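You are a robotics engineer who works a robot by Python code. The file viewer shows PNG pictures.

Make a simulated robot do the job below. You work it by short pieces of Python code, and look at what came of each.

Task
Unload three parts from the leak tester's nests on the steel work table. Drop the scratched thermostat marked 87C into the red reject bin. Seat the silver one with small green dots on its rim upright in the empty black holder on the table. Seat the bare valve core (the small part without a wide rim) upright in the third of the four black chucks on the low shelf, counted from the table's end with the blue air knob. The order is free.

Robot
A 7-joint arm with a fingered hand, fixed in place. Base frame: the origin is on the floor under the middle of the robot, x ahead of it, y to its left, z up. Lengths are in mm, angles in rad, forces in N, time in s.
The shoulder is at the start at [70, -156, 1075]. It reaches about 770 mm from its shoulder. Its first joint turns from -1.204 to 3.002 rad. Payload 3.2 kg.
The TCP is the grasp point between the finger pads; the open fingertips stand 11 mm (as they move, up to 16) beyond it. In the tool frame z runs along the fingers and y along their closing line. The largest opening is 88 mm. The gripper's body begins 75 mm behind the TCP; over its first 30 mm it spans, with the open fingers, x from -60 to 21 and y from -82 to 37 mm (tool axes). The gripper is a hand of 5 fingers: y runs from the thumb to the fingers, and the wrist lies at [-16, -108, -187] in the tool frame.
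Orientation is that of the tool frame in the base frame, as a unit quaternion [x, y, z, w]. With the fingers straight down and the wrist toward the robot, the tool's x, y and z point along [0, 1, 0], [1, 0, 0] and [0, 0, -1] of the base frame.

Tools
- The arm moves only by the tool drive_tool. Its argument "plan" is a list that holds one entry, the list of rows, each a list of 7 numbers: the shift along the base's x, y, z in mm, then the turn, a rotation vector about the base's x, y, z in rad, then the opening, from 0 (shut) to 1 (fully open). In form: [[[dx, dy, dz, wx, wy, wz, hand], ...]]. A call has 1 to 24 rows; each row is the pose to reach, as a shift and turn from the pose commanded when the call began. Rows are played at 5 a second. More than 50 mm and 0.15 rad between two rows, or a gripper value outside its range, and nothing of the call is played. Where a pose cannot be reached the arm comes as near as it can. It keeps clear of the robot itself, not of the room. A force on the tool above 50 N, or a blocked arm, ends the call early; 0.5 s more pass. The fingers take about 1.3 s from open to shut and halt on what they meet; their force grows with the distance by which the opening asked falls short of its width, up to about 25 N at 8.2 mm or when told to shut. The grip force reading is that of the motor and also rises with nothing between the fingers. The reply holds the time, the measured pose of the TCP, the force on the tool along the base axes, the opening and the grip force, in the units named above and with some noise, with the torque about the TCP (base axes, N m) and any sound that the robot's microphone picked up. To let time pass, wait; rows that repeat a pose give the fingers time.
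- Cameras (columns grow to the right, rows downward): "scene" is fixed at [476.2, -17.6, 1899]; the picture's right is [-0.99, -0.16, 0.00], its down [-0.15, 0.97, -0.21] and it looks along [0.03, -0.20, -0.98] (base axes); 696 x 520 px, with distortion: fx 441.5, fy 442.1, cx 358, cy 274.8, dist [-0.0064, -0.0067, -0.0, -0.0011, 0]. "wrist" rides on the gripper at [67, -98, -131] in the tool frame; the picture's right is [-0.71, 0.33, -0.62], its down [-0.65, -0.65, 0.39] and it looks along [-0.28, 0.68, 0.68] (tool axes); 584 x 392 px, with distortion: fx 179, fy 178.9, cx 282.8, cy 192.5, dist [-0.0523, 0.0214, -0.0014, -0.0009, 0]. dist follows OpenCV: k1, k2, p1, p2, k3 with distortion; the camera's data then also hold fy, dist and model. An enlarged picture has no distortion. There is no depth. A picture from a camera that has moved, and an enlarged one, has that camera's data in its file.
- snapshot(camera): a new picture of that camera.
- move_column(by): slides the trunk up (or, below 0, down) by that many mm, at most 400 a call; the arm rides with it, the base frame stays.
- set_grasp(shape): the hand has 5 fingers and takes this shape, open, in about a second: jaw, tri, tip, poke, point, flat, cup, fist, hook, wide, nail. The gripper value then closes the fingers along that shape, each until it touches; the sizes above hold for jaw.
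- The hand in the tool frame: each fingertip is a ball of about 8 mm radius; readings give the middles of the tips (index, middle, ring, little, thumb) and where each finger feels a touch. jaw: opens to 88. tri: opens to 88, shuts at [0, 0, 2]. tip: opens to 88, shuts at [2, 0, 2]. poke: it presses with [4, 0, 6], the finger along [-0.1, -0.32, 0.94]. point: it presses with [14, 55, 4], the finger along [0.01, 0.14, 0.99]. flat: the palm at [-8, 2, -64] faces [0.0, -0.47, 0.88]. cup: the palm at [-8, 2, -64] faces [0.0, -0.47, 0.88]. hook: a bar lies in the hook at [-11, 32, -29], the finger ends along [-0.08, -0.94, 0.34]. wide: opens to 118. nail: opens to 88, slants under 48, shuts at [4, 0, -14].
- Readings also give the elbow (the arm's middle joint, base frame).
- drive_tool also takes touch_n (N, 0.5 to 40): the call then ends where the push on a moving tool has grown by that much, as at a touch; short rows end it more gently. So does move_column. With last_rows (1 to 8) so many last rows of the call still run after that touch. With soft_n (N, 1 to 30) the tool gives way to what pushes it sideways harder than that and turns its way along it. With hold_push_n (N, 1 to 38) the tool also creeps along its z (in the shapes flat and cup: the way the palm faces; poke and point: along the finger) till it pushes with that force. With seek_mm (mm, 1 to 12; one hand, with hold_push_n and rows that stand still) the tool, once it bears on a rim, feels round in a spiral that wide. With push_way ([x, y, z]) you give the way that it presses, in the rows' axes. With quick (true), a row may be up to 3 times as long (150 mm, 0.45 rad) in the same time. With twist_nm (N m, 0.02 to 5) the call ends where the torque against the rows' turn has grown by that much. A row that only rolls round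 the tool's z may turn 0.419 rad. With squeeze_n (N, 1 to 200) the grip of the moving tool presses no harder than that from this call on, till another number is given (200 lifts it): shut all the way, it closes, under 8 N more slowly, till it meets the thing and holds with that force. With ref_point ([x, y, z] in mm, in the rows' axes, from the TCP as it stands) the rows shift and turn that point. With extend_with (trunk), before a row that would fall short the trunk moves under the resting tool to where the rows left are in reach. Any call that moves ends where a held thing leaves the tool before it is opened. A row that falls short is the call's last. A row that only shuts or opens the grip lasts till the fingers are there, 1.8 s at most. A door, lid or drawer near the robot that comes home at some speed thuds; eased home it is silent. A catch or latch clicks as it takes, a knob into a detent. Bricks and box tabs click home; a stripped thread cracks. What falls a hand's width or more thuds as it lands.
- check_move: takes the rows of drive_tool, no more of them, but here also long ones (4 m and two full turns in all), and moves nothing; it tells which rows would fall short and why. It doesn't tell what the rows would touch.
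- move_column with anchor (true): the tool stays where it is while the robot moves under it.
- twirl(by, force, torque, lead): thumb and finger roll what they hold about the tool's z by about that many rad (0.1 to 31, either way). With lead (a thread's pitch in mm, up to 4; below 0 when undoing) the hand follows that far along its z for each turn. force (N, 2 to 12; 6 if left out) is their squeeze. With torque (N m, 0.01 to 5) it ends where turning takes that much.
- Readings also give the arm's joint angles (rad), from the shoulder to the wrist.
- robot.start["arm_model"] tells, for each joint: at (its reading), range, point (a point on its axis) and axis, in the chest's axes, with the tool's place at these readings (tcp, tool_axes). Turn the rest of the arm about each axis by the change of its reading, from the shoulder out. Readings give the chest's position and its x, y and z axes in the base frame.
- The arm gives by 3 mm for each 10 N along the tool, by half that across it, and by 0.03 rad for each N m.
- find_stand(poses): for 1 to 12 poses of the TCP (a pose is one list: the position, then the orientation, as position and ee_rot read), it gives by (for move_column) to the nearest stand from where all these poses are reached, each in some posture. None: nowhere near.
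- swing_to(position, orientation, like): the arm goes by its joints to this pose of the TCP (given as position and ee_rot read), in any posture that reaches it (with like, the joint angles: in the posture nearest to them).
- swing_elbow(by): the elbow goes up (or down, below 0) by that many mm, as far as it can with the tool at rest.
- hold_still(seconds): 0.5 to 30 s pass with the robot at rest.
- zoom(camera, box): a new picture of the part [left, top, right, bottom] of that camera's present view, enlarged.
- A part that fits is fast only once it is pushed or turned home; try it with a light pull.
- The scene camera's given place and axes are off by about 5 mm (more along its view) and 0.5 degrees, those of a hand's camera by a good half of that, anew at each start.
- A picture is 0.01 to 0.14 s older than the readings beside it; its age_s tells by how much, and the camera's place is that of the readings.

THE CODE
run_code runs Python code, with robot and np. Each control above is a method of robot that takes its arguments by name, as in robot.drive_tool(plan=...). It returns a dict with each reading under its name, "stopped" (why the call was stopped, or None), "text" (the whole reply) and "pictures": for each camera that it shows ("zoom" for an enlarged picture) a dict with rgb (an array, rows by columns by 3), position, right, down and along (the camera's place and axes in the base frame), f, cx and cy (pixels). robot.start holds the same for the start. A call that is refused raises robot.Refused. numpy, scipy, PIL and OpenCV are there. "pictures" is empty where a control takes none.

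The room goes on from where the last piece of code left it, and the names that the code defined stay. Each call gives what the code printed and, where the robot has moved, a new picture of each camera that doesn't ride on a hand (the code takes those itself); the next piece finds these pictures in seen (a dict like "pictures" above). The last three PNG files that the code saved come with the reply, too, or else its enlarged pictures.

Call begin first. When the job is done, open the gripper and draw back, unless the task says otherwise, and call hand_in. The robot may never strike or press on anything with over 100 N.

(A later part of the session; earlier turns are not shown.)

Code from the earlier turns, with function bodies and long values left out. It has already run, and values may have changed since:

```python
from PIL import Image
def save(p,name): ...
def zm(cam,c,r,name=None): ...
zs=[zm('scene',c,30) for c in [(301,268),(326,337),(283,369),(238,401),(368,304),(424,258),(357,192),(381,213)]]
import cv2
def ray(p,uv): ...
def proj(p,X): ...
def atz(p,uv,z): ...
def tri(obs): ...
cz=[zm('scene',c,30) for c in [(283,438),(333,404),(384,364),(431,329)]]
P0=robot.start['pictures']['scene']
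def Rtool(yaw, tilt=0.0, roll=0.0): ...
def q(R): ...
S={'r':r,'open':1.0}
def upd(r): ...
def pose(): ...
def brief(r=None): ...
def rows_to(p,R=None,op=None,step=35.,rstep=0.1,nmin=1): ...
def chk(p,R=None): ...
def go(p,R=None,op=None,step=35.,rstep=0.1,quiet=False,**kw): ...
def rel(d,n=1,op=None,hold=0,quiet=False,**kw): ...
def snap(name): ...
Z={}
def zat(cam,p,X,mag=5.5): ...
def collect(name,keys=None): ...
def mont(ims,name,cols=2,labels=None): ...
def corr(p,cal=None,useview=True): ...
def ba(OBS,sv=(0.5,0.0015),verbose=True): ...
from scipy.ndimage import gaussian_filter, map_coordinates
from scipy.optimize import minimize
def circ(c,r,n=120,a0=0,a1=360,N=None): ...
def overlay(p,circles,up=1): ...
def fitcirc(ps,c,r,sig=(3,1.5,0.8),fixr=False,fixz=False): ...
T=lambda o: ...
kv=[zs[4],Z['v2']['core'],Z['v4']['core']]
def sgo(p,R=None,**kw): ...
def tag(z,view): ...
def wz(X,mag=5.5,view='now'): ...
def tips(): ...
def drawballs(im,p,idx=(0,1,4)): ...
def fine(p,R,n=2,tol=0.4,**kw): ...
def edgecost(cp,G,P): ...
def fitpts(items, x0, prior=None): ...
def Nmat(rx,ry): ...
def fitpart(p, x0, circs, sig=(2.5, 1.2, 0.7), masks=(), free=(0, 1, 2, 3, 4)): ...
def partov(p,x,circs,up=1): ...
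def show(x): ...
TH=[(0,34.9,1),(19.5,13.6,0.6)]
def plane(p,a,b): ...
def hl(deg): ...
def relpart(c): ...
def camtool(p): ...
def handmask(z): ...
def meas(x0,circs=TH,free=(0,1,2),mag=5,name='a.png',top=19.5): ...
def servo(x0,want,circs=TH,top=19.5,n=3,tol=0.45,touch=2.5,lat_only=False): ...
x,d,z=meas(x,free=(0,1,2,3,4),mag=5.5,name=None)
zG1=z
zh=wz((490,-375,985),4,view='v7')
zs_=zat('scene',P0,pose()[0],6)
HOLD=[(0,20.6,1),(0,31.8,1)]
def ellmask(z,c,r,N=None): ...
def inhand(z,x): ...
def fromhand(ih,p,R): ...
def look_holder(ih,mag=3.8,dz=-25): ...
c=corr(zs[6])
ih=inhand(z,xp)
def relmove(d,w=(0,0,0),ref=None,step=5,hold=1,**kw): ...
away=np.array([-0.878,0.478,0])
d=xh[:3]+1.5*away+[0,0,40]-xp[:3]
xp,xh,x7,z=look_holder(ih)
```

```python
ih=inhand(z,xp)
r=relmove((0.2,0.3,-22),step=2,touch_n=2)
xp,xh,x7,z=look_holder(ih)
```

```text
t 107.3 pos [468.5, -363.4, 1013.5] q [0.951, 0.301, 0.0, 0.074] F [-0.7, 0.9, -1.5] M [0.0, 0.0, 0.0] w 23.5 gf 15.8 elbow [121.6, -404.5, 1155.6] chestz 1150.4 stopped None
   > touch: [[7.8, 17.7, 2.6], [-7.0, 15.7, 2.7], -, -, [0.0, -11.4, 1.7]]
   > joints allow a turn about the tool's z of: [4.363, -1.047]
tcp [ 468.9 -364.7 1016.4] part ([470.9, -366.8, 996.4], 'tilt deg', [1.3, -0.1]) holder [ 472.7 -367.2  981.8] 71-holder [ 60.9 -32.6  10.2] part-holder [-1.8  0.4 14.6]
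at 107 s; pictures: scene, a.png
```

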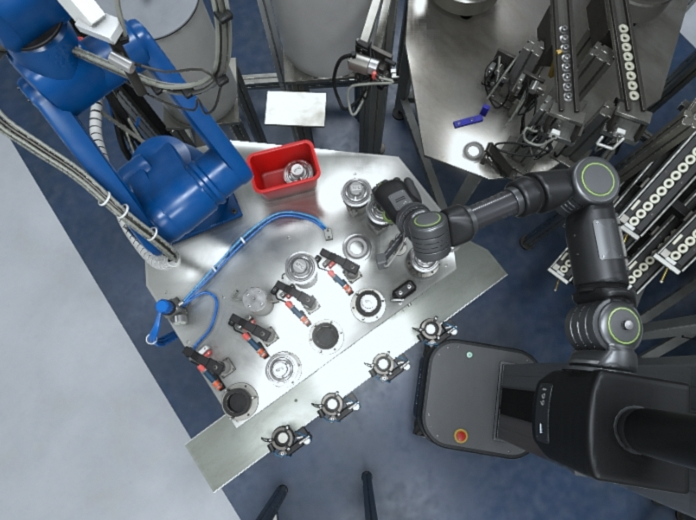

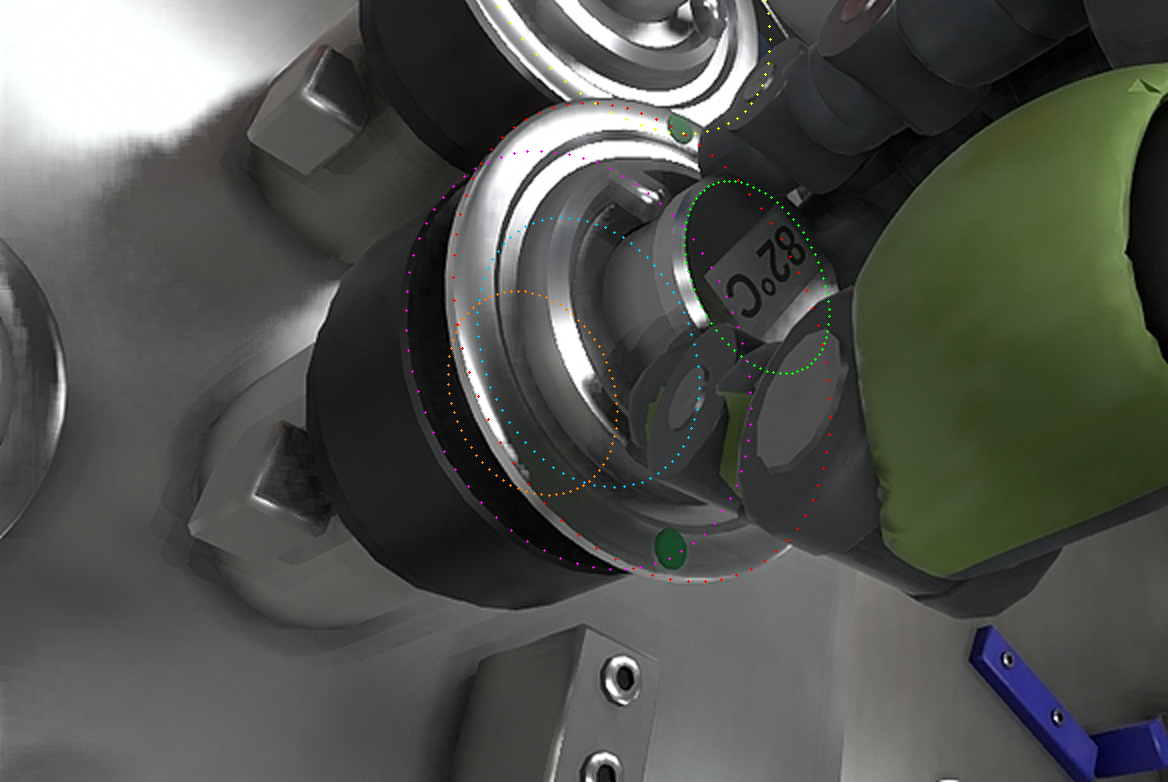

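```python
r=relmove((0,0,-15),step=1,touch_n=2)
r=upd(robot.hold_still(seconds=0.6)); brief()
xp,xh,x7,z=look_holder(ih)
```

```text
t 110.9 pos [469.6, -362.3, 1002.1] q [0.951, 0.301, 0.0, 0.074] F [0.1, -0.3, 1.3] M [0.02, 0.0, -0.02] w 23.4 gf 16.2 elbow [120.0, -401.7, 1155.5] chestz 1150.4 stopped None
   > touch: [[6.5, 17.3, 1.8], [-7.0, 15.9, 2.9], -, -, [-1.0, -10.2, 1.3]]
   > joints allow a turn about the tool's z of: [5.061, -1.047]
t 111.5 pos [469.6, -362.2, 1002.2] q [0.951, 0.3, 0.002, 0.074] F [0.1, -0.5, 1.0] M [0.01, 0.0, 0.0] w 22.8 gf 15.7 elbow [120.0, -401.7, 1155.5] chestz 1150.4 stopped None
   > mean force: [-0.04, -0.15, 1.01]
   > touch: [[7.9, 16.9, 1.3], [-7.5, 15.9, 3.2], -, -, [-0.9, -10.7, 2.0]]
tcp [ 469.6 -364.5 1001.7] part ([472.0, -366.9, 982.7], 'tilt deg', [-1.6, -1.7]) holder [ 471.8 -366.5  978.4] 71-holder [ 102.5 -125.3  -76.9] part-holder [ 0.2 -0.4  4.3]
at 112 s; pictures: scene, a.png
```

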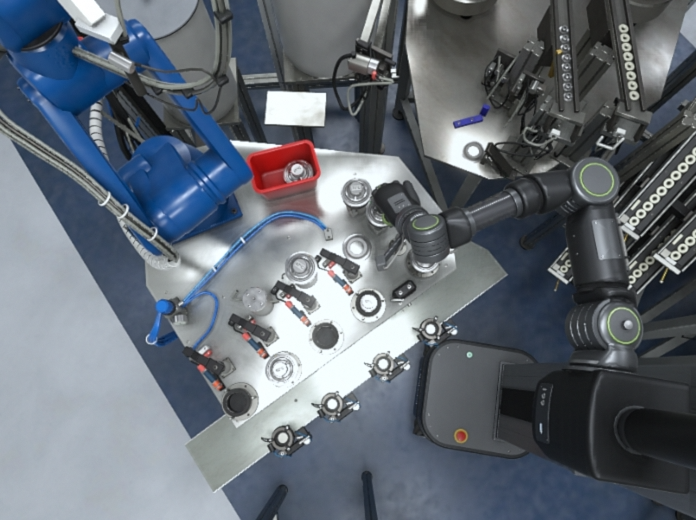

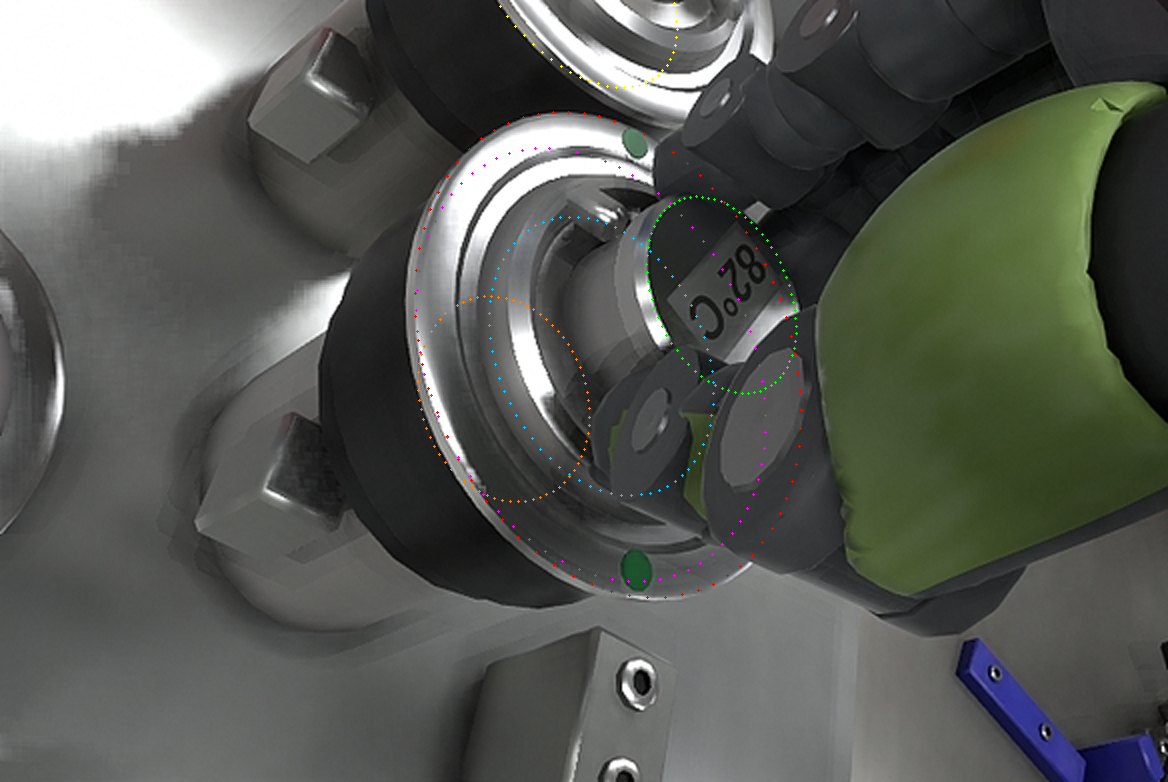

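```python
r=relmove((0,0,-1.5),step=0.5,touch_n=3,hold=2)
r=upd(robot.hold_still(seconds=0.6)); brief()
xp,xh,x7,z=look_holder(ih)
```

```text
t 112.7 pos [468.8, -363.3, 999.7] q [0.951, 0.3, 0.002, 0.075] F [0.8, -0.3, 2.8] M [0.05, 0.04, 0.01] w 24.4 gf 15.7 elbow [121.3, -398.3, 1154.3] chestz 1150.1 stopped None
   > mean force: [0.32, -0.44, 2.84]
   > touch: [[7.9, 16.5, 1.9], [-7.1, 15.0, 3.2], -, -, [0.2, -10.2, 1.4]]
   > joints allow a turn about the tool's z of: [5.061, -1.047]
t 113.3 pos [468.8, -363.3, 999.7] q [0.951, 0.3, 0.002, 0.075] F [0.5, 0.5, 2.5] M [-0.01, -0.03, 0.02] w 24.4 gf 16.1 elbow [121.3, -398.3, 1154.3] chestz 1150.1 stopped None
   > mean force: [0.21, -0.66, 3.17]
   > touch: [[7.8, 16.2, 2.3], [-7.3, 17.0, 3.2], -, -, [0.1, -9.0, 1.6]]
tcp [ 469.4 -364.5 1000.5] part ([472.3, -366.5, 982.2], 'tilt deg', [-0.9, -1.3]) holder [ 471.8 -366.5  978.4] 71-holder [ 67.  -44.8  -3.3] part-holder [0.5 0.  3.8]
at 113 s; pictures: scene, a.png
```

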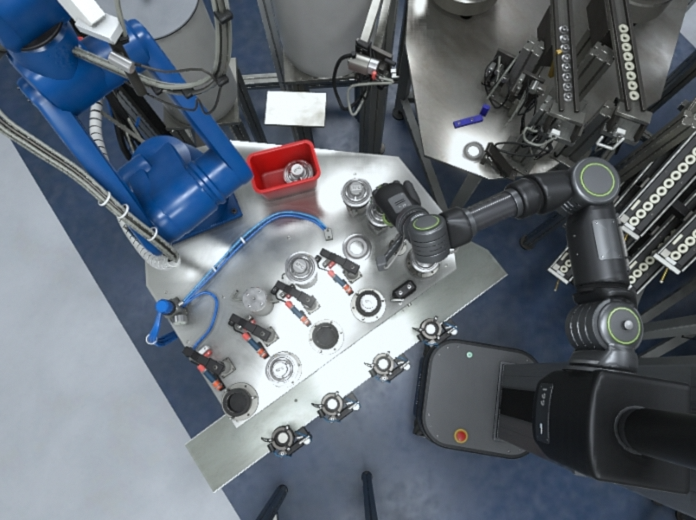

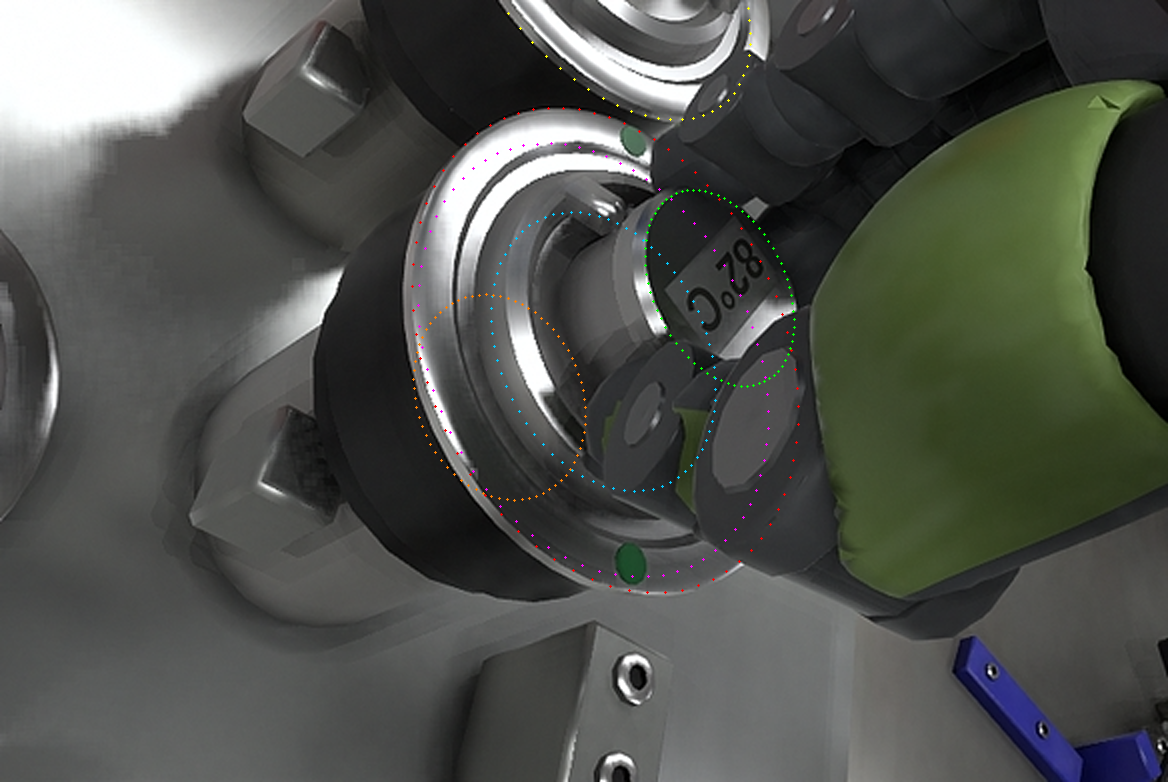

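```python
relmove((0,0,0.8),hold=1)
rel((0,0,0),op=0.3,hold=1,quiet=True)
rel((0,0,0),op=0.40,hold=2)
relmove((0,0,20),step=4)
sgo((480,-385,1075),Rtool(-55,7.5),step=15)
upd(robot.hold_still(seconds=0.5))
za=wz((485,-375,985),4.5,view='v8')
xa=fitpart(za,[471.8,-366.5,982,0,0],TH,masks=handmask(za),sig=(4,2.5,1.2,.7)); print(show(xa))
Image.fromarray(partov(za,xa,TH,2)).save('a.png')
```

```text
t 114.0 pos [469.5, -362.0, 1000.4] q [0.951, 0.301, -0.001, 0.074] F [0.6, -0.7, 3.0] M [-0.01, -0.01, 0.0] w 24.4 gf 15.9 elbow [121.3, -398.3, 1154.3] chestz 1150.1 stopped None
   > touch: [[7.7, 16.6, 1.5], [-7.4, 16.1, 2.4], -, -, [-0.1, -9.3, 1.7]]
   > joints allow a turn about the tool's z of: [5.061, -1.047]
t 116.2 pos [469.2, -362.3, 998.8] q [0.951, 0.301, -0.001, 0.074] F [0.5, 0.3, 0.5] M [-0.01, -0.01, 0.04] w 35.5 gf 0.0 elbow [121.3, -398.3, 1154.3] chestz 1150.1 stopped None
   > mean force: [0.25, -0.32, 0.04]
   > touch: [-, -, -, -, [3.9, -29.9, 13.1]]
   > joints allow a turn about the tool's z of: [5.061, -1.047]
t 117.6 pos [470.3, -361.5, 1018.5] q [0.951, 0.301, 0.0, 0.074] F [-0.8, 0.1, 0.9] M [-0.05, 0.01, -0.03] w 35.0 gf 0.0 elbow [119.2, -402.6, 1157.9] chestz 1150.1 stopped None
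   > joints allow a turn about the tool's z of: [4.363, -1.047]
t 119.0 pos [479.0, -384.7, 1077.0] q [0.952, 0.3, 0.016, 0.06] F [0.3, 0.5, -0.6] M [0.02, 0.03, -0.04] w 35.0 gf 0.1 elbow [123.1, -399.3, 1164.3] chestz 1150.1 stopped None
   > joints allow a turn about the tool's z of: [1.92, -0.873]
([472.2, -365.7, 981.7], 'tilt deg', [0.1, -0.5])
at 120 s; pictures: scene, a.png
```

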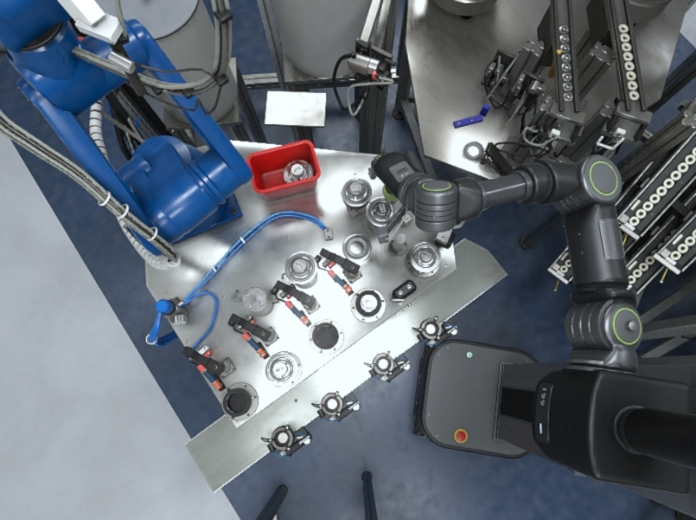

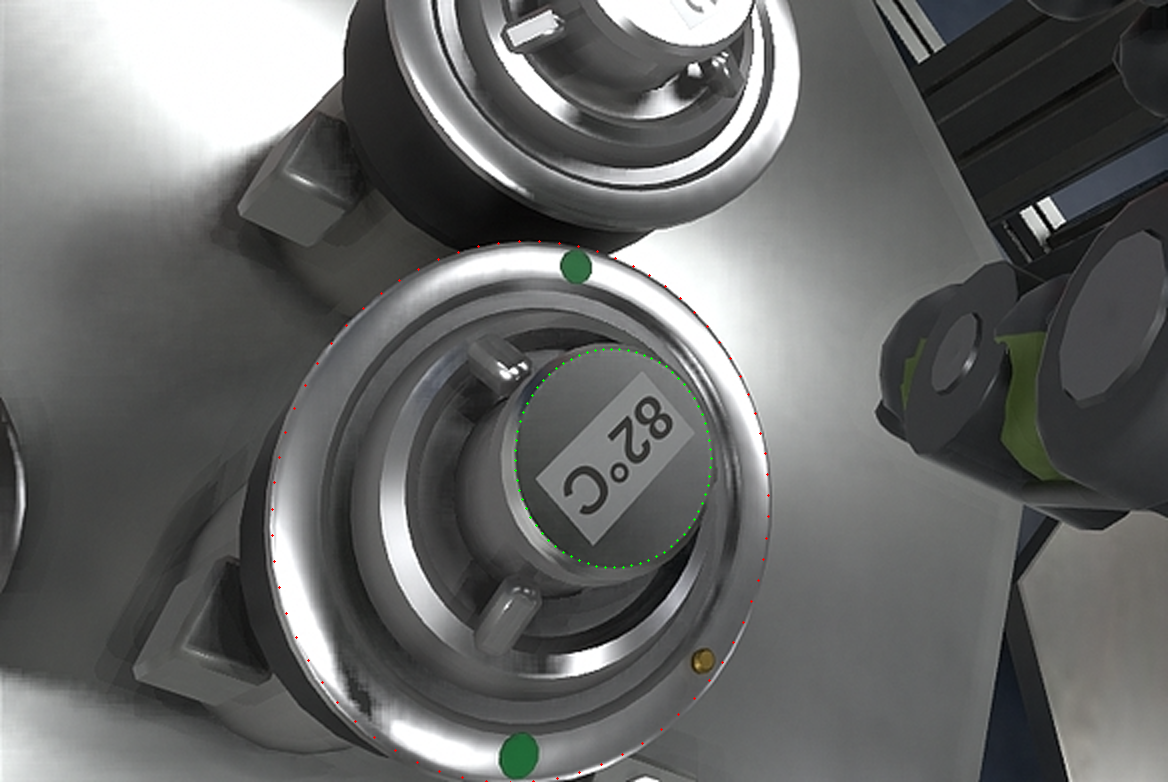

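```python
sgo((480,-260,1080),Rtool(-20,2),op=0.45)
sgo((468,-168,1040),Rtool(10,2),step=20)
sgo((468,-168,1000),Rtool(10,2),step=10,touch_n=3)
upd(robot.hold_still(seconds=0.5))
zc=wz((468,-168,935),6,view='v9'); zn=wz((549,-83,925),6,view='v9')
Image.fromarray(cv2.resize(zc['rgb'],None,fx=2,fy=2,interpolation=cv2.INTER_CUBIC)).save('a.png')
g=(255*(zn['rgb']/255.)**0.5).astype('uint8'); zn2=dict(zn); zn2['rgb']=g
Image.fromarray(overlay(zn2,[((549.1,-82.7,934.6),28.8),((549.1,-82.7,934.6),20.5),((549.1,-82.7,914.6),20.5)],2)).save('b.png')
```

```text
t 121.3 pos [481.3, -259.9, 1079.1] q [0.818, 0.575, 0.011, 0.015] F [-0.1, -0.3, 0.3] M [0.0, -0.03, 0.0] w 37.6 gf 0.1 elbow [124.1, -394.9, 1172.9] chestz 1150.1 stopped None
   > joints allow a turn about the tool's z of: [2.618, -0.524]
t 123.2 pos [466.3, -171.4, 1040.2] q [0.644, 0.765, 0.015, 0.012] F [-0.3, 0.2, 0.5] M [0.01, -0.02, -0.04] w 37.7 gf 0.2 elbow [128.0, -398.4, 1166.2] chestz 1150.1 stopped None
   > joints allow a turn about the tool's z of: [5.585, -0.349]
t 125.3 pos [468.5, -165.7, 999.6] q [0.64, 0.768, 0.015, 0.012] F [0.5, 0.0, 0.3] M [0.0, -0.02, 0.05] w 37.7 gf 0.1 elbow [126.1, -401.1, 1161.1] chestz 1150.1 stopped None
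   > joints allow a turn about the tool's z of: [5.76, -0.349]
at 126 s; pictures: scene, a.png, b.png
```

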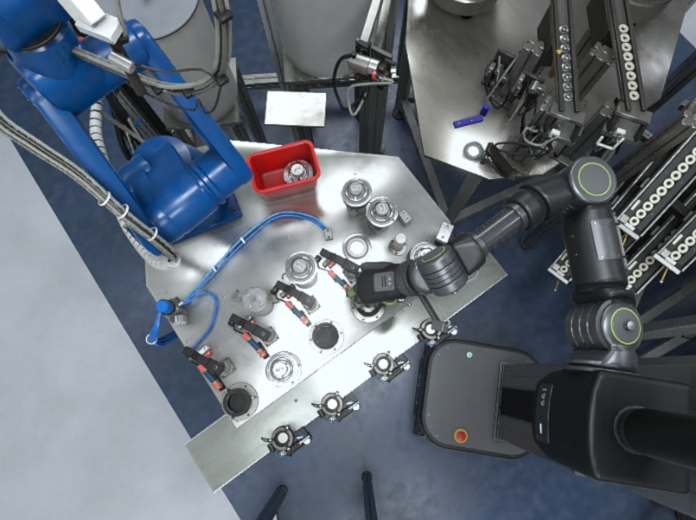

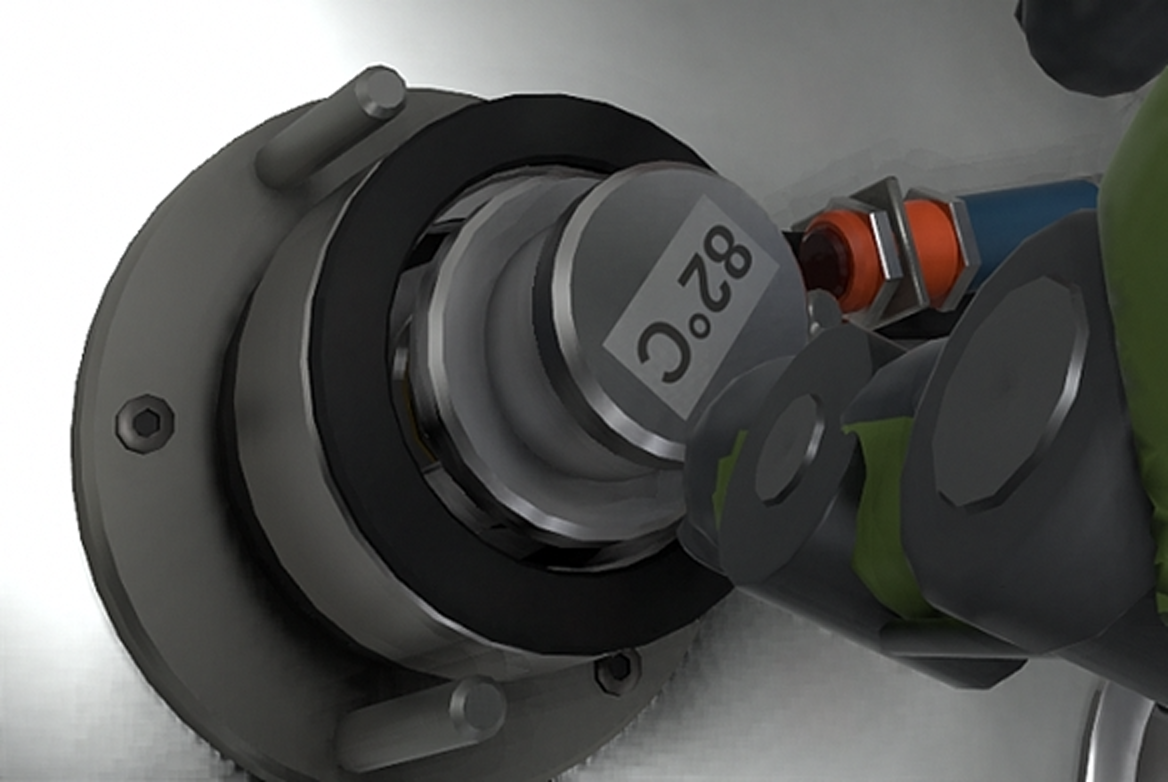

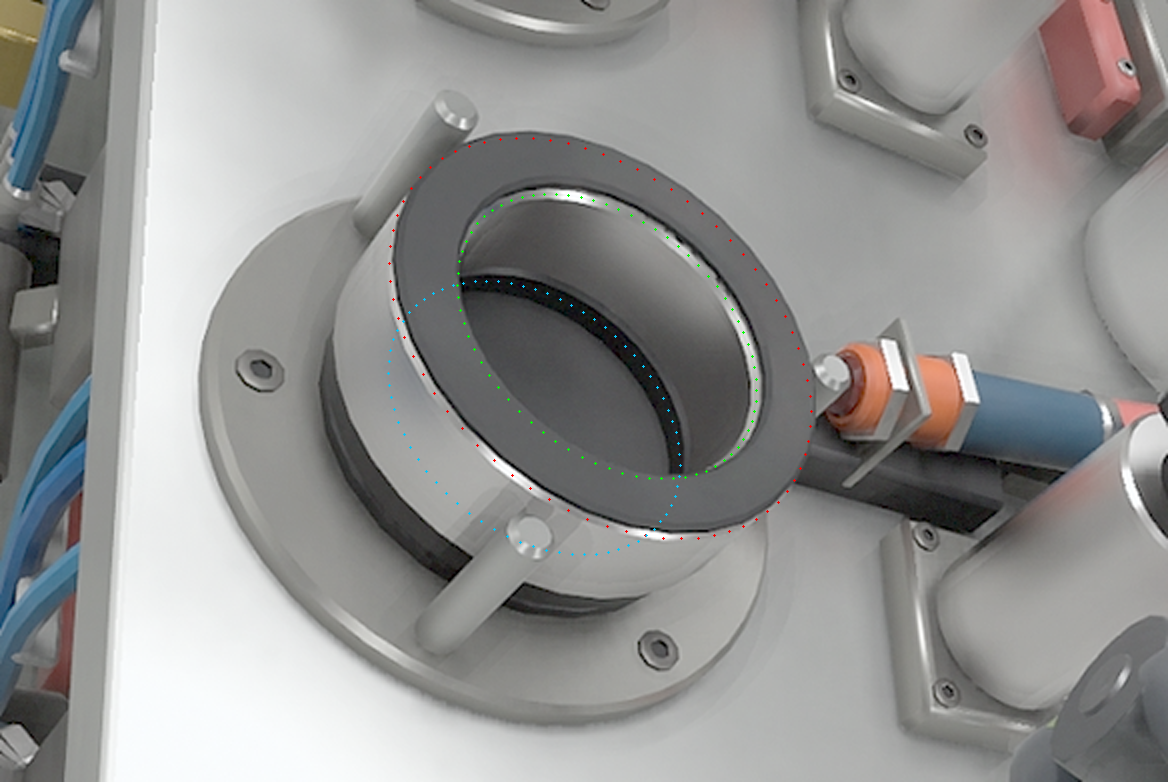

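```python
def fitring(items,dz,r,sig=(1.5,0.8)):
    # rings on a known axis: items = (picture, x, masks)
    y=np.array([dz,r],float)
    for s in sig:
        pre=[]
        for p,x,mk in items:
            g=np.log(p['rgb'].astype(float).mean(2)+15); M=np.ones(g.shape,np.uint8)
            for m in mk: cv2.fillPoly(M,[np.array(m,np.int32)],0)
            pre.append((corr(p),x,M,(gaussian_filter(g,s,order=(0,1)),gaussian_filter(g,s,order=(1,0)))))
        def cost(y):
            t=0
            for cp,x,M,G in pre:
                N=Nmat(*x[3:]); uv=proj(cp,circ(x[:3]+N[:,2]*y[0],y[1],240,N=N)); tg=np.roll(uv,-1,0)-np.roll(uv,1,0); tg/=np.linalg.norm(tg,axis=1)[:,None]
                k=map_coordinates(M,[uv[:,1],uv[:,0]],order=0)>0
                a=map_coordinates(G[0],[uv[:,1],uv[:,0]],order=1); b=map_coordinates(G[1],[uv[:,1],uv[:,0]],order=1)
                t-=(np.sqrt(np.abs(a*tg[:,1]-b*tg[:,0])+1e-6)*k).mean()
            return t
        y=minimize(cost,y,method='Nelder-Mead',options=dict(initial_simplex=np.vstack([y,y+np.eye(2)*.3]),xatol=.01)).x
    return y
items=[]
for p in kv+[zc]:
    mk=handmask(p) if p is zc else []
    x=fitpart(p,[467.9,-167.9,956.8,0,0],[(0,13.6,1),(-22.2,28.8,.5)],masks=mk,free=(0,1,2) if p is zc else (0,1),sig=(3,1.5,.7)); print(show(x))
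    items.append((p,x,mk+[ellmask(p,x[:3]+[0,0,-2],15.5)]))
sh=fitring(items,-15.5,16.8); print(sh)
sh2=fitring(items,sh[0]-1.2,sh[1]+1.2,sig=(.8,)); print(sh2)
mont([partov(p,x,[(0,13.6,1),(sh[0],sh[1],1),(sh2[0],sh2[1],1)]) for p,x,_ in items],'a.png')
```

```text
([467.8, -167.9, 956.8], 'tilt deg', [0.0, 0.0])
([467.7, -167.9, 956.8], 'tilt deg', [0.0, 0.0])
([468.0, -167.9, 956.8], 'tilt deg', [0.0, 0.0])
([468.5, -167.5, 957.6], 'tilt deg', [0.0, 0.0])
[-16.7  17.9]
[-17.8  18.9]
at 126 s; pictures: a.png
```

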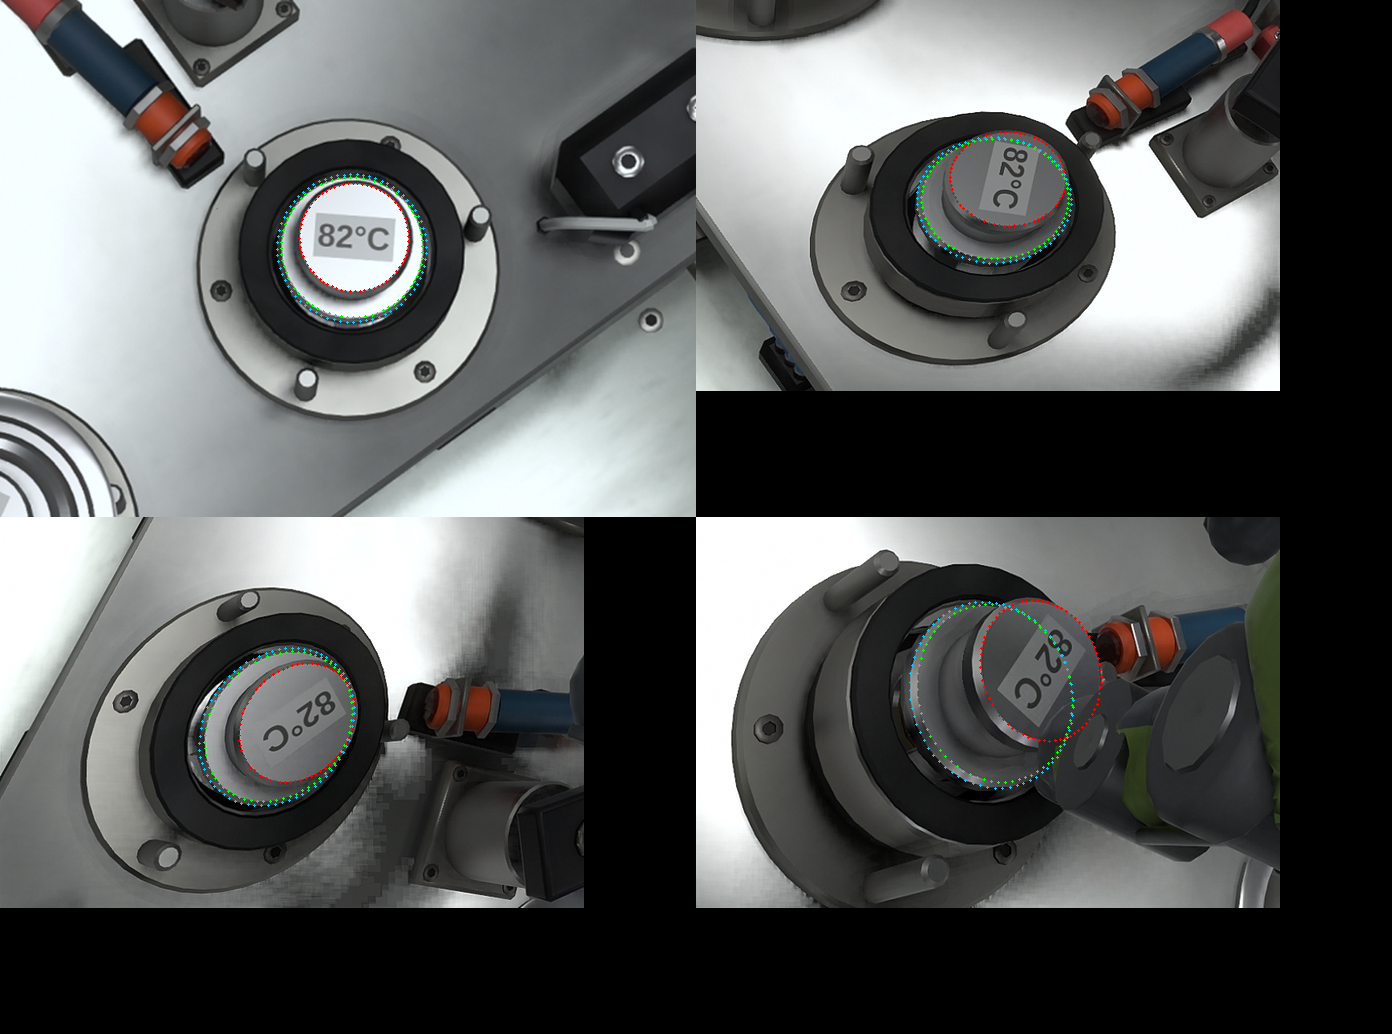

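```python
CO=[(0,13.6,1),(-16.7,17.9,.7),(-17.8,18.9,.5)]
CON=CO+[(-22.2,28.8,.6)]
sgo((467.2,-167.8,972),Rtool(10,2),step=6,touch_n=2.5)
x,d,z=meas([468.2,-167.7,957,0,0],CON,top=0,mag=6)
x,e=servo(x,(-0.3,1.0,4),CON,top=0,n=1)
x,e=servo(x,(-0.3,1.0,-4),CON,top=0,n=3); print(e)
```

```text
t 127.3 pos [466.0, -167.1, 972.1] q [0.644, 0.765, 0.011, 0.007] F [0.2, 0.4, 0.6] M [0.0, 0.01, -0.01] w 37.7 gf 0.0 elbow [126.0, -398.6, 1157.5] chestz 1150.1 stopped None
   > joints allow a turn about the tool's z of: [5.585, -0.349]
part ([467.4, -168.1, 958.5], 'tilt deg', [0.0, 0.0]) tcp [ 467.2 -167.4  974. ] cap-tcp (base) [  0.2  -0.8 -15.6] tool [-0.8 -0.4 15.6]
part ([467.3, -168.1, 958.6], 'tilt deg', [0.0, 0.0]) tcp [ 467.2 -167.4  974. ] cap-tcp (base) [  0.1  -0.7 -15.5] tool [-0.8 -0.5 15.5]
t 129.2 pos [465.0, -168.4, 961.7] q [0.644, 0.765, 0.011, 0.007] F [0.8, 0.6, -0.4] M [0.01, 0.0, -0.03] w 37.7 gf 0.0 elbow [128.2, -401.1, 1153.9] chestz 1150.1 stopped None
   > joints allow a turn about the tool's z of: [5.585, -0.349]
part ([467.5, -168.3, 958.0], 'tilt deg', [0.0, 0.0]) tcp [ 466.8 -168.3  961.7] cap-tcp (base) [ 0.7  0.  -3.7] tool [-0.1  0.6  3.7]
part ([467.8, -168.4, 957.4], 'tilt deg', [0.0, 0.0]) tcp [ 466.8 -168.3  961.7] cap-tcp (base) [ 1.1 -0.1 -4.3] tool [-0.3  0.9  4.3]
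t 130.9 pos [465.9, -168.3, 952.4] q [0.644, 0.765, 0.012, 0.008] F [0.1, 0.2, -0.4] M [0.03, 0.02, -0.03] w 37.7 gf 0.1 elbow [127.2, -398.4, 1151.1] chestz 1150.1 stopped None
   > joints allow a turn about the tool's z of: [5.585, -0.349]
part ([466.4, -168.8, 958.4], 'tilt deg', [0.0, 0.0]) tcp [ 466.3 -169.1  952.9] cap-tcp (base) [0.  0.3 5.5] tool [ 0.3  0.2 -5.5]
t 131.8 pos [465.1, -168.7, 953.9] q [0.644, 0.765, 0.011, 0.007] F [0.5, -0.4, -0.4] M [0.02, 0.04, -0.03] w 37.7 gf 0.1 elbow [127.3, -400.8, 1152.3] chestz 1150.1 stopped None
   > joints allow a turn about the tool's z of: [5.585, -0.349]
part ([466.7, -168.3, 959.4], 'tilt deg', [0.0, 0.0]) tcp [ 465.5 -167.9  955.8] cap-tcp (base) [ 1.1 -0.4  3.6] tool [-0.6  1.1 -3.6]
t 132.4 pos [464.7, -168.5, 953.9] q [0.644, 0.765, 0.012, 0.008] F [0.1, -1.1, -0.9] M [0.04, 0.02, -0.01] w 37.7 gf 0.1 elbow [126.0, -400.1, 1154.6] chestz 1150.1 stopped None
   > joints allow a turn about the tool's z of: [5.585, -0.349]
part ([467.9, -167.5, 958.1], 'tilt deg', [0.0, 0.0]) tcp [ 467.3 -167.8  954.2] cap-tcp (base) [0.6 0.3 3.9] tool [ 0.2  0.8 -3.9]
[-0.3  0.4 -0.1]
at 132 s; pictures: scene, a.png
```

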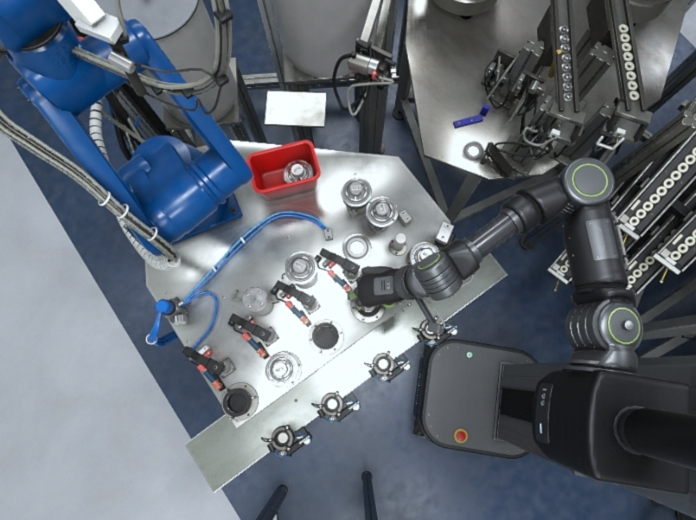

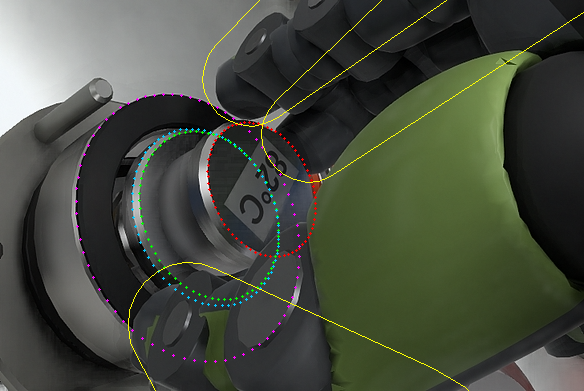

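```python
zK0=z; xK0=x
r=rel((0,0,0),op=0.0,hold=5,squeeze_n=4); print(r['fingertips'])
r=rel((0,0,0),op=0.0,hold=5,squeeze_n=15); print(r['fingertips'])
x,d,z=meas(x,CO,top=0,name='b.png')
r=rel((0,0,6),n=3,hold=2,touch_n=5); print(r['fingertips'])
if not r['stopped']:
    r=rel((0,0,36),n=12,hold=3,touch_n=5); print(r['fingertips'])
x[2]+=42
zK1=wz(x[:3]+[0,0,-15],6); x=fitpart(zK1,x,CO,masks=handmask(zK1),free=(0,1,2)); print(show(x))
Image.fromarray(partov(zK1,x,CO+[(-44,16,1)],2)).save('a.png')
```

```text
t 134.5 pos [464.7, -168.7, 953.8] q [0.644, 0.765, 0.012, 0.008] F [0.3, -0.9, -0.2] M [0.01, -0.03, -0.01] w 20.6 gf 2.8 elbow [126.0, -400.1, 1154.6] chestz 1150.1 stopped None
   > mean force: [0.12, 0.09, 0.24]
   > touch: [[7.4, 15.3, 0.9], [-7.2, 15.0, 2.3], -, -, [0.0, -11.6, 3.4]]
   > joints allow a turn about the tool's z of: [5.585, -0.349]
[[8.6, 21.3, 2.7], [-9.0, 21.2, 3.9], [-28.8, -3.4, -51.4], [-42.3, -5.6, -56.2], [-0.3, -19.3, 2.8]]
t 136.1 pos [464.7, -168.7, 953.6] q [0.644, 0.765, 0.011, 0.007] F [-0.1, -0.4, 0.2] M [-0.02, 0.04, 0.01] w 21.1 gf 13.6 elbow [126.0, -400.1, 1154.6] chestz 1150.1 stopped None
   > mean force: [0.12, 0.23, -0.04]
   > touch: [[6.5, 14.6, 1.1], [-8.1, 15.4, 2.9], -, -, [-0.2, -11.7, 3.3]]
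   > joints allow a turn about the tool's z of: [5.585, -0.349]
[[8.6, 20.6, 2.8], [-10.3, 19.6, 2.7], [-28.4, -4.0, -55.7], [-41.9, -4.5, -60.0], [-1.0, -17.1, 1.8]]
part ([467.6, -168.5, 956.9], 'tilt deg', [0.0, 0.0]) tcp [ 467.3 -168.   953.9] cap-tcp (base) [ 0.3 -0.5  3. ] tool [-0.5  0.3 -3. ]
t 137.6 pos [464.2, -168.4, 959.5] q [0.644, 0.765, 0.011, 0.007] F [-0.1, -0.4, -0.7] M [-0.02, 0.03, 0.02] w 20.5 gf 13.8 elbow [125.9, -398.2, 1154.7] chestz 1150.1 stopped None
   > mean force: [-0.26, -0.02, -0.48]
   > touch: [[7.3, 15.1, 0.4], [-7.9, 15.0, 2.7], -, -, [0.3, -12.3, 3.7]]
   > joints allow a turn about the tool's z of: [5.585, -0.349]
[[8.6, 20.6, 2.8], [-10.3, 19.6, 2.7], [-28.4, -4.0, -55.7], [-41.9, -4.5, -60.0], [-1.0, -17.1, 1.8]]
t 140.8 pos [465.9, -167.9, 997.1] q [0.644, 0.765, 0.012, 0.008] F [-0.3, 0.9, -0.9] M [0.02, 0.02, -0.03] w 18.2 gf 14.3 elbow [126.8, -399.3, 1161.3] chestz 1150.1 stopped None
   > mean force: [-0.12, -0.23, -0.58]
   > touch: [[6.2, 14.1, 0.0], [-7.9, 13.9, 3.1], -, -, [0.0, -12.6, 2.8]]
   > joints allow a turn about the tool's z of: [5.76, -0.349]
[[9.4, 17.8, 3.3], [-10.0, 19.0, 4.1], [-28.4, -4.0, -55.7], [-41.9, -4.5, -60.0], [0.0, -19.1, 3.3]]
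([464.9, -169.7, 1000.2], 'tilt deg', [0.0, 0.0])
at 141 s; pictures: scene, b.png, a.png
```

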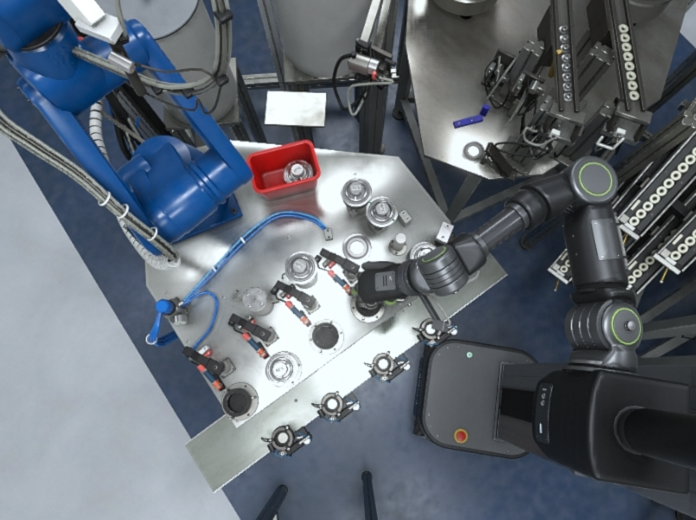

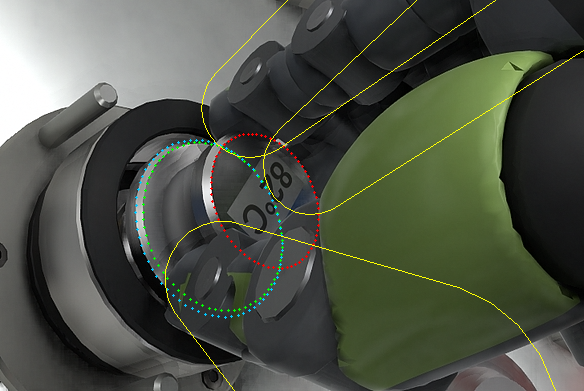

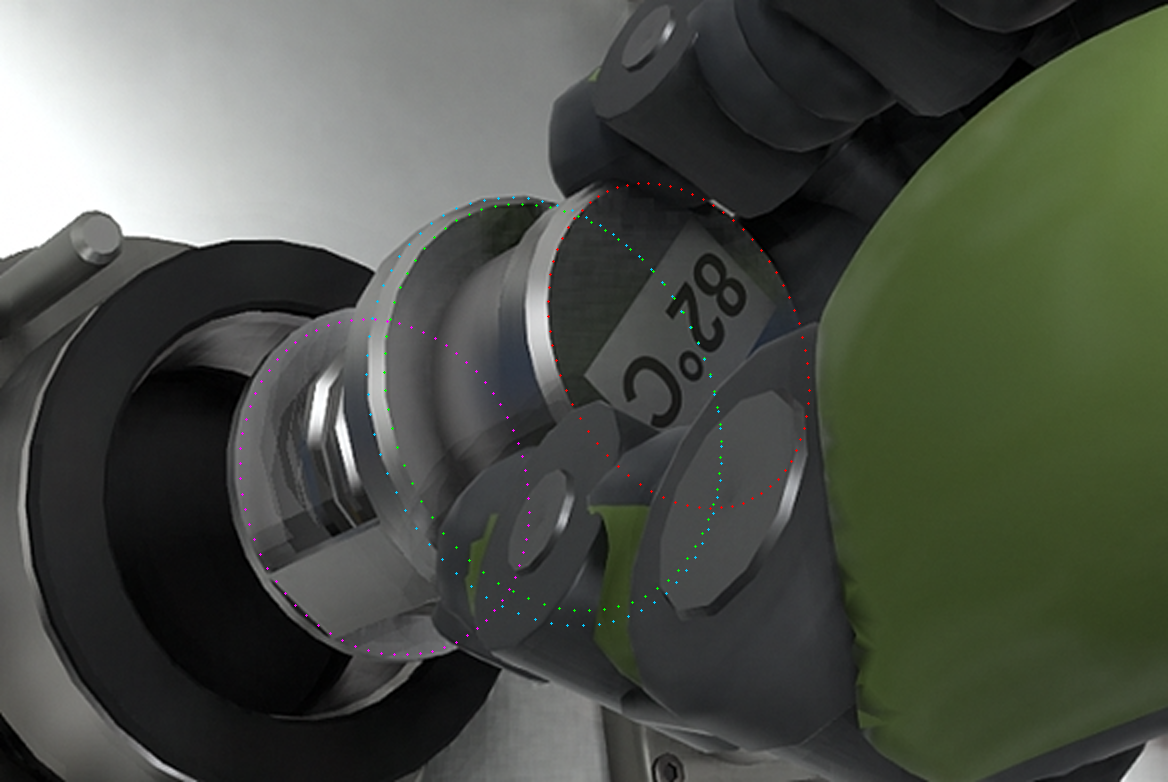

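```python
mk=handmask(zK1)+[ellmask(zK1,x[:3]+[0,0,-20],21)]
for dz0,r0 in ((-44,16.8),(-42,18),(-45,16.5)): print(fitring([(zK1,x,mk)],dz0,r0))
xK1=x
c=corr(cz[2]); e1=atz(c,(0,140),902); e2=atz(c,(190,5),902); u=(e2-e1)/np.linalg.norm(e2-e1)
CH=np.array([404.7,-48.1,751.5]); print(e1,e2,np.degrees(np.arctan2(u[1],u[0])),np.cross(u,CH-e1)[2])
sgo((462,-160,1040),Rtool(10,2),step=12)
print(chk((390,-35,1020),Rtool(-40,2)))
for hd in (-44,-30): print(robot.find_stand(poses=[[404.7,-48.1,778]+q(Rtool(hd,2)),[404.7,-48.1,900]+q(Rtool(hd,2))])['by'])
```

```text
[-45.4  16.5]
[-45.4  16.5]
[-45.4  16.5]
[505.5 -59.7 902. ] [ 462.5 -101.6  902. ] -135.71233486860797 -78.70479886842331
t 142.1 pos [461.6, -159.4, 1038.2] q [0.644, 0.764, 0.013, 0.014] F [-0.4, 0.3, -0.6] M [-0.01, 0.0, 0.03] w 18.2 gf 15.2 elbow [131.3, -398.2, 1169.3] chestz 1150.1 stopped None
   > touch: [[6.8, 13.3, -0.4], [-7.5, 14.4, 3.0], -, -, [-0.5, -12.9, 3.7]]
   > joints allow a turn about the tool's z of: [5.585, -0.349]
every row is in reach
fingertips at the last pose, as now bent (base frame): [[409.0, -41.0, 1018.0], [398.0, -56.0, 1018.0], [368.0, -55.0, 1076.0], [357.0, -64.0, 1080.0], [375.0, -25.0, 1016.0]]
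0.0
0.0
at 142 s; pictures: scene
```

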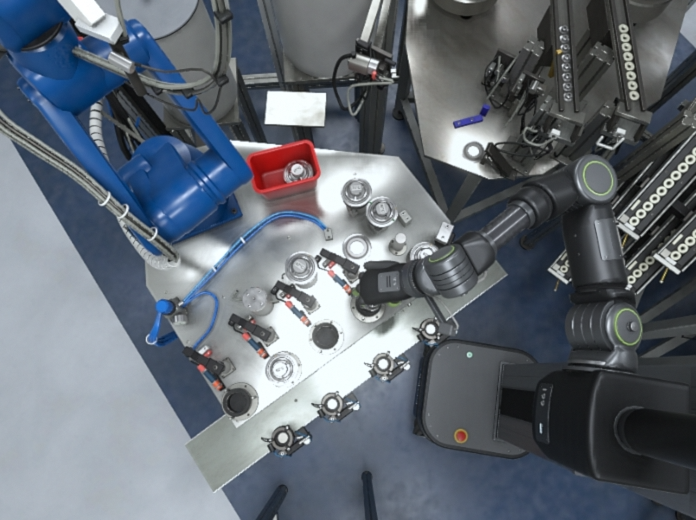

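```python
CO2=CO+[(-45.4,16.5,1.0)]
ihK=inhand(zK1,xK1); print(ihK[0],np.round(ihK[1],3).tolist())
Rc=Rtool(-42,1.7)
sgo((420,-70,1035),Rtool(-15,2),step=15,rstep=0.05)
sgo((395,-38,1010),Rc,step=15,rstep=0.05)
print(chk((404,-48,780),Rc))
sgo((395,-38,930),Rc,step=12,touch_n=4)
print(S['r']['joint angles'])
p=snap('w')
```

```text
[-0.1 -1.2 -2.8] [0.003, 0.03, -1.0]
t 144.4 pos [419.7, -71.0, 1035.3] q [0.792, 0.61, 0.011, 0.015] F [-1.3, -0.5, 0.5] M [0.0, 0.0, 0.0] w 18.2 gf 15.0 elbow [221.2, -350.3, 1201.0] chestz 1152.3 stopped None
   > touch: [[7.0, 13.8, 0.5], [-7.9, 14.1, 2.8], -, -, [-0.1, -12.8, 2.6]]
   > joints allow a turn about the tool's z of: [5.061, -1.047]
t 146.9 pos [395.7, -37.1, 1011.3] q [0.913, 0.408, 0.008, 0.011] F [-0.4, 0.2, 0.0] M [0.02, -0.01, 0.0] w 18.2 gf 14.5 elbow [269.5, -273.3, 1245.5] chestz 1150.2 stopped None
   > touch: [[7.1, 14.2, -0.3], [-8.4, 14.3, 3.3], -, -, [-0.1, -13.2, 3.2]]
   > joints allow a turn about the tool's z of: [4.538, -1.571]
every row is in reach
fingertips at the last pose, as now bent (base frame): [[423.0, -54.0, 776.0], [411.0, -69.0, 776.0], [381.0, -66.0, 835.0], [370.0, -75.0, 839.0], [389.0, -37.0, 775.0]]
t 150.5 pos [394.9, -38.1, 929.2] q [0.914, 0.406, 0.007, 0.014] F [0.0, -0.1, 0.2] M [-0.02, 0.0, 0.02] w 18.2 gf 14.4 elbow [285.2, -251.3, 1227.0] chestz 1152.1 stopped None
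   > touch: [[7.0, 13.6, 0.2], [-7.6, 14.2, 3.7], -, -, [0.1, -13.3, 2.6]]
   > joints allow a turn about the tool's z of: [4.363, -1.571]
[1.955, 0.51, 1.122, 2.241, 1.232, 1.682, -0.707]
at 150 s; pictures: scene, w.png
```

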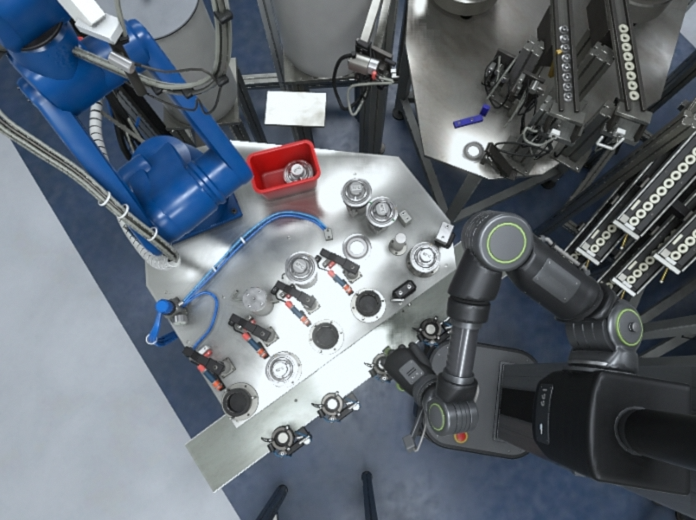

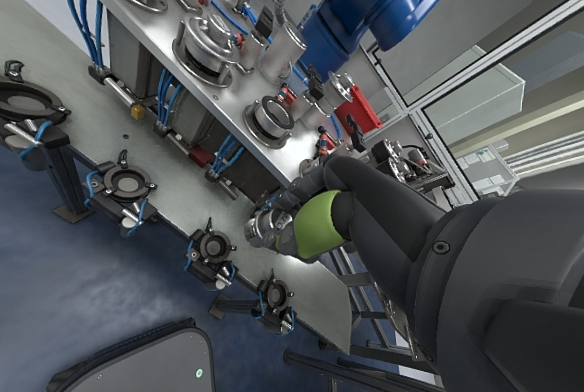

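```python
a1,a2=Z['v1']['c3'],Z['v2']['c3']
for n,o in dict(block=[(cz[2],(347,381)),(a1,(213,162)),(a2,(97,221))],disc=[(cz[2],(541,280)),(a1,(148,346))],pin=[(cz[2],(490,297)),(a1,(181,296))],lever=[(cz[2],(172,247)),(a1,(383,103)),(a2,(349,46))],barrel=[(cz[2],(250,335)),(a1,(293,122)),(a2,(212,125))]).items(): print(n,T(o))
sgo((400,-43,860),Rc,step=10,touch_n=3)
CHK=[(0,19.6,1),(0.8,26.1,.7),(-13.5,11.9,1)]
def look_chuck(mag=4.5,free=(0,1,2,3,4),CH0=None,name='a.png'):
    p=pose()[0]; z=wz((p+[0,0,-15]+CH)/2,mag)
    p,R=camtool(z); x0=fromhand(ihK,p,R); mk=handmask(z)
    xp=fitpart(z,x0,CO2,masks=mk,sig=(2,1.2,0.7),free=free); N=Nmat(*xp[3:])
    hull=cv2.convexHull(np.vstack([ellmask(z,xp[:3]+N[:,2]*dz,r,N) for dz,r in ((0,16),(-19,20.5),(-45.4,17.5))]).astype(np.int32))[:,0]
    xh=fitpart(z,list(CH if CH0 is None else CH0)+[0,0],CHK,masks=mk+[hull],free=(0,1,2),sig=(4,2.5,1.2,.7))
    foot=xp[:3]-45.4*N[:,2]
    print('tcp',p,'part',show(xp),'chuck',xh[:3],'foot-chuck',foot-xh[:3],'cap-chuck',xp[:3]-xh[:3])
    im=overlay(z,[(xp[:3]+N[:,2]*dz,r,N) for dz,r,_ in CO2]+[(xh[:3]+[0,0,dz],r) for dz,r,_ in CHK],2)
    Image.fromarray(im).save(name); return xp,xh,foot,z
xp,xh,foot,z=look_chuck(4)
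```

```text
block (array([397.7, -12.7, 745.2]), [0.2114104665864899, 0.24638726976302447, 0.13018627315169545])
disc (array([343.3, -51.1, 727.8]), [0.22864113970129707, 0.2286411397013399])
pin (array([359.5, -43.9, 746.9]), [0.30847165476526306, 0.30847165476523153])
lever (array([455.2, -42.7, 753.9]), [0.4203602177679207, 0.5863941911948204, 0.3935569374483101])
barrel (array([428. , -21.8, 742.6]), [0.29051040857741345, 0.32488187646872724, 0.2705064220541458])
t 153.7 pos [399.5, -43.5, 859.6] q [0.914, 0.405, 0.006, 0.014] F [0.5, 0.9, -0.7] M [0.02, -0.02, -0.01] w 18.2 gf 15.2 elbow [299.7, -239.6, 1197.1] chestz 1152.1 stopped None
   > touch: [[6.9, 13.8, -0.2], [-8.4, 14.5, 3.6], -, -, [-0.1, -12.5, 2.9]]
   > joints allow a turn about the tool's z of: [4.363, -4.887]
tcp [400.5 -44.3 860.7] part ([399.3, -43.5, 863.7], 'tilt deg', [-0.0, -0.4]) chuck [405.4 -46.8 752. ] foot-chuck [-5.8  3.3 66.3] cap-chuck [ -6.1   3.3 111.7]
at 154 s; pictures: scene, a.png
```

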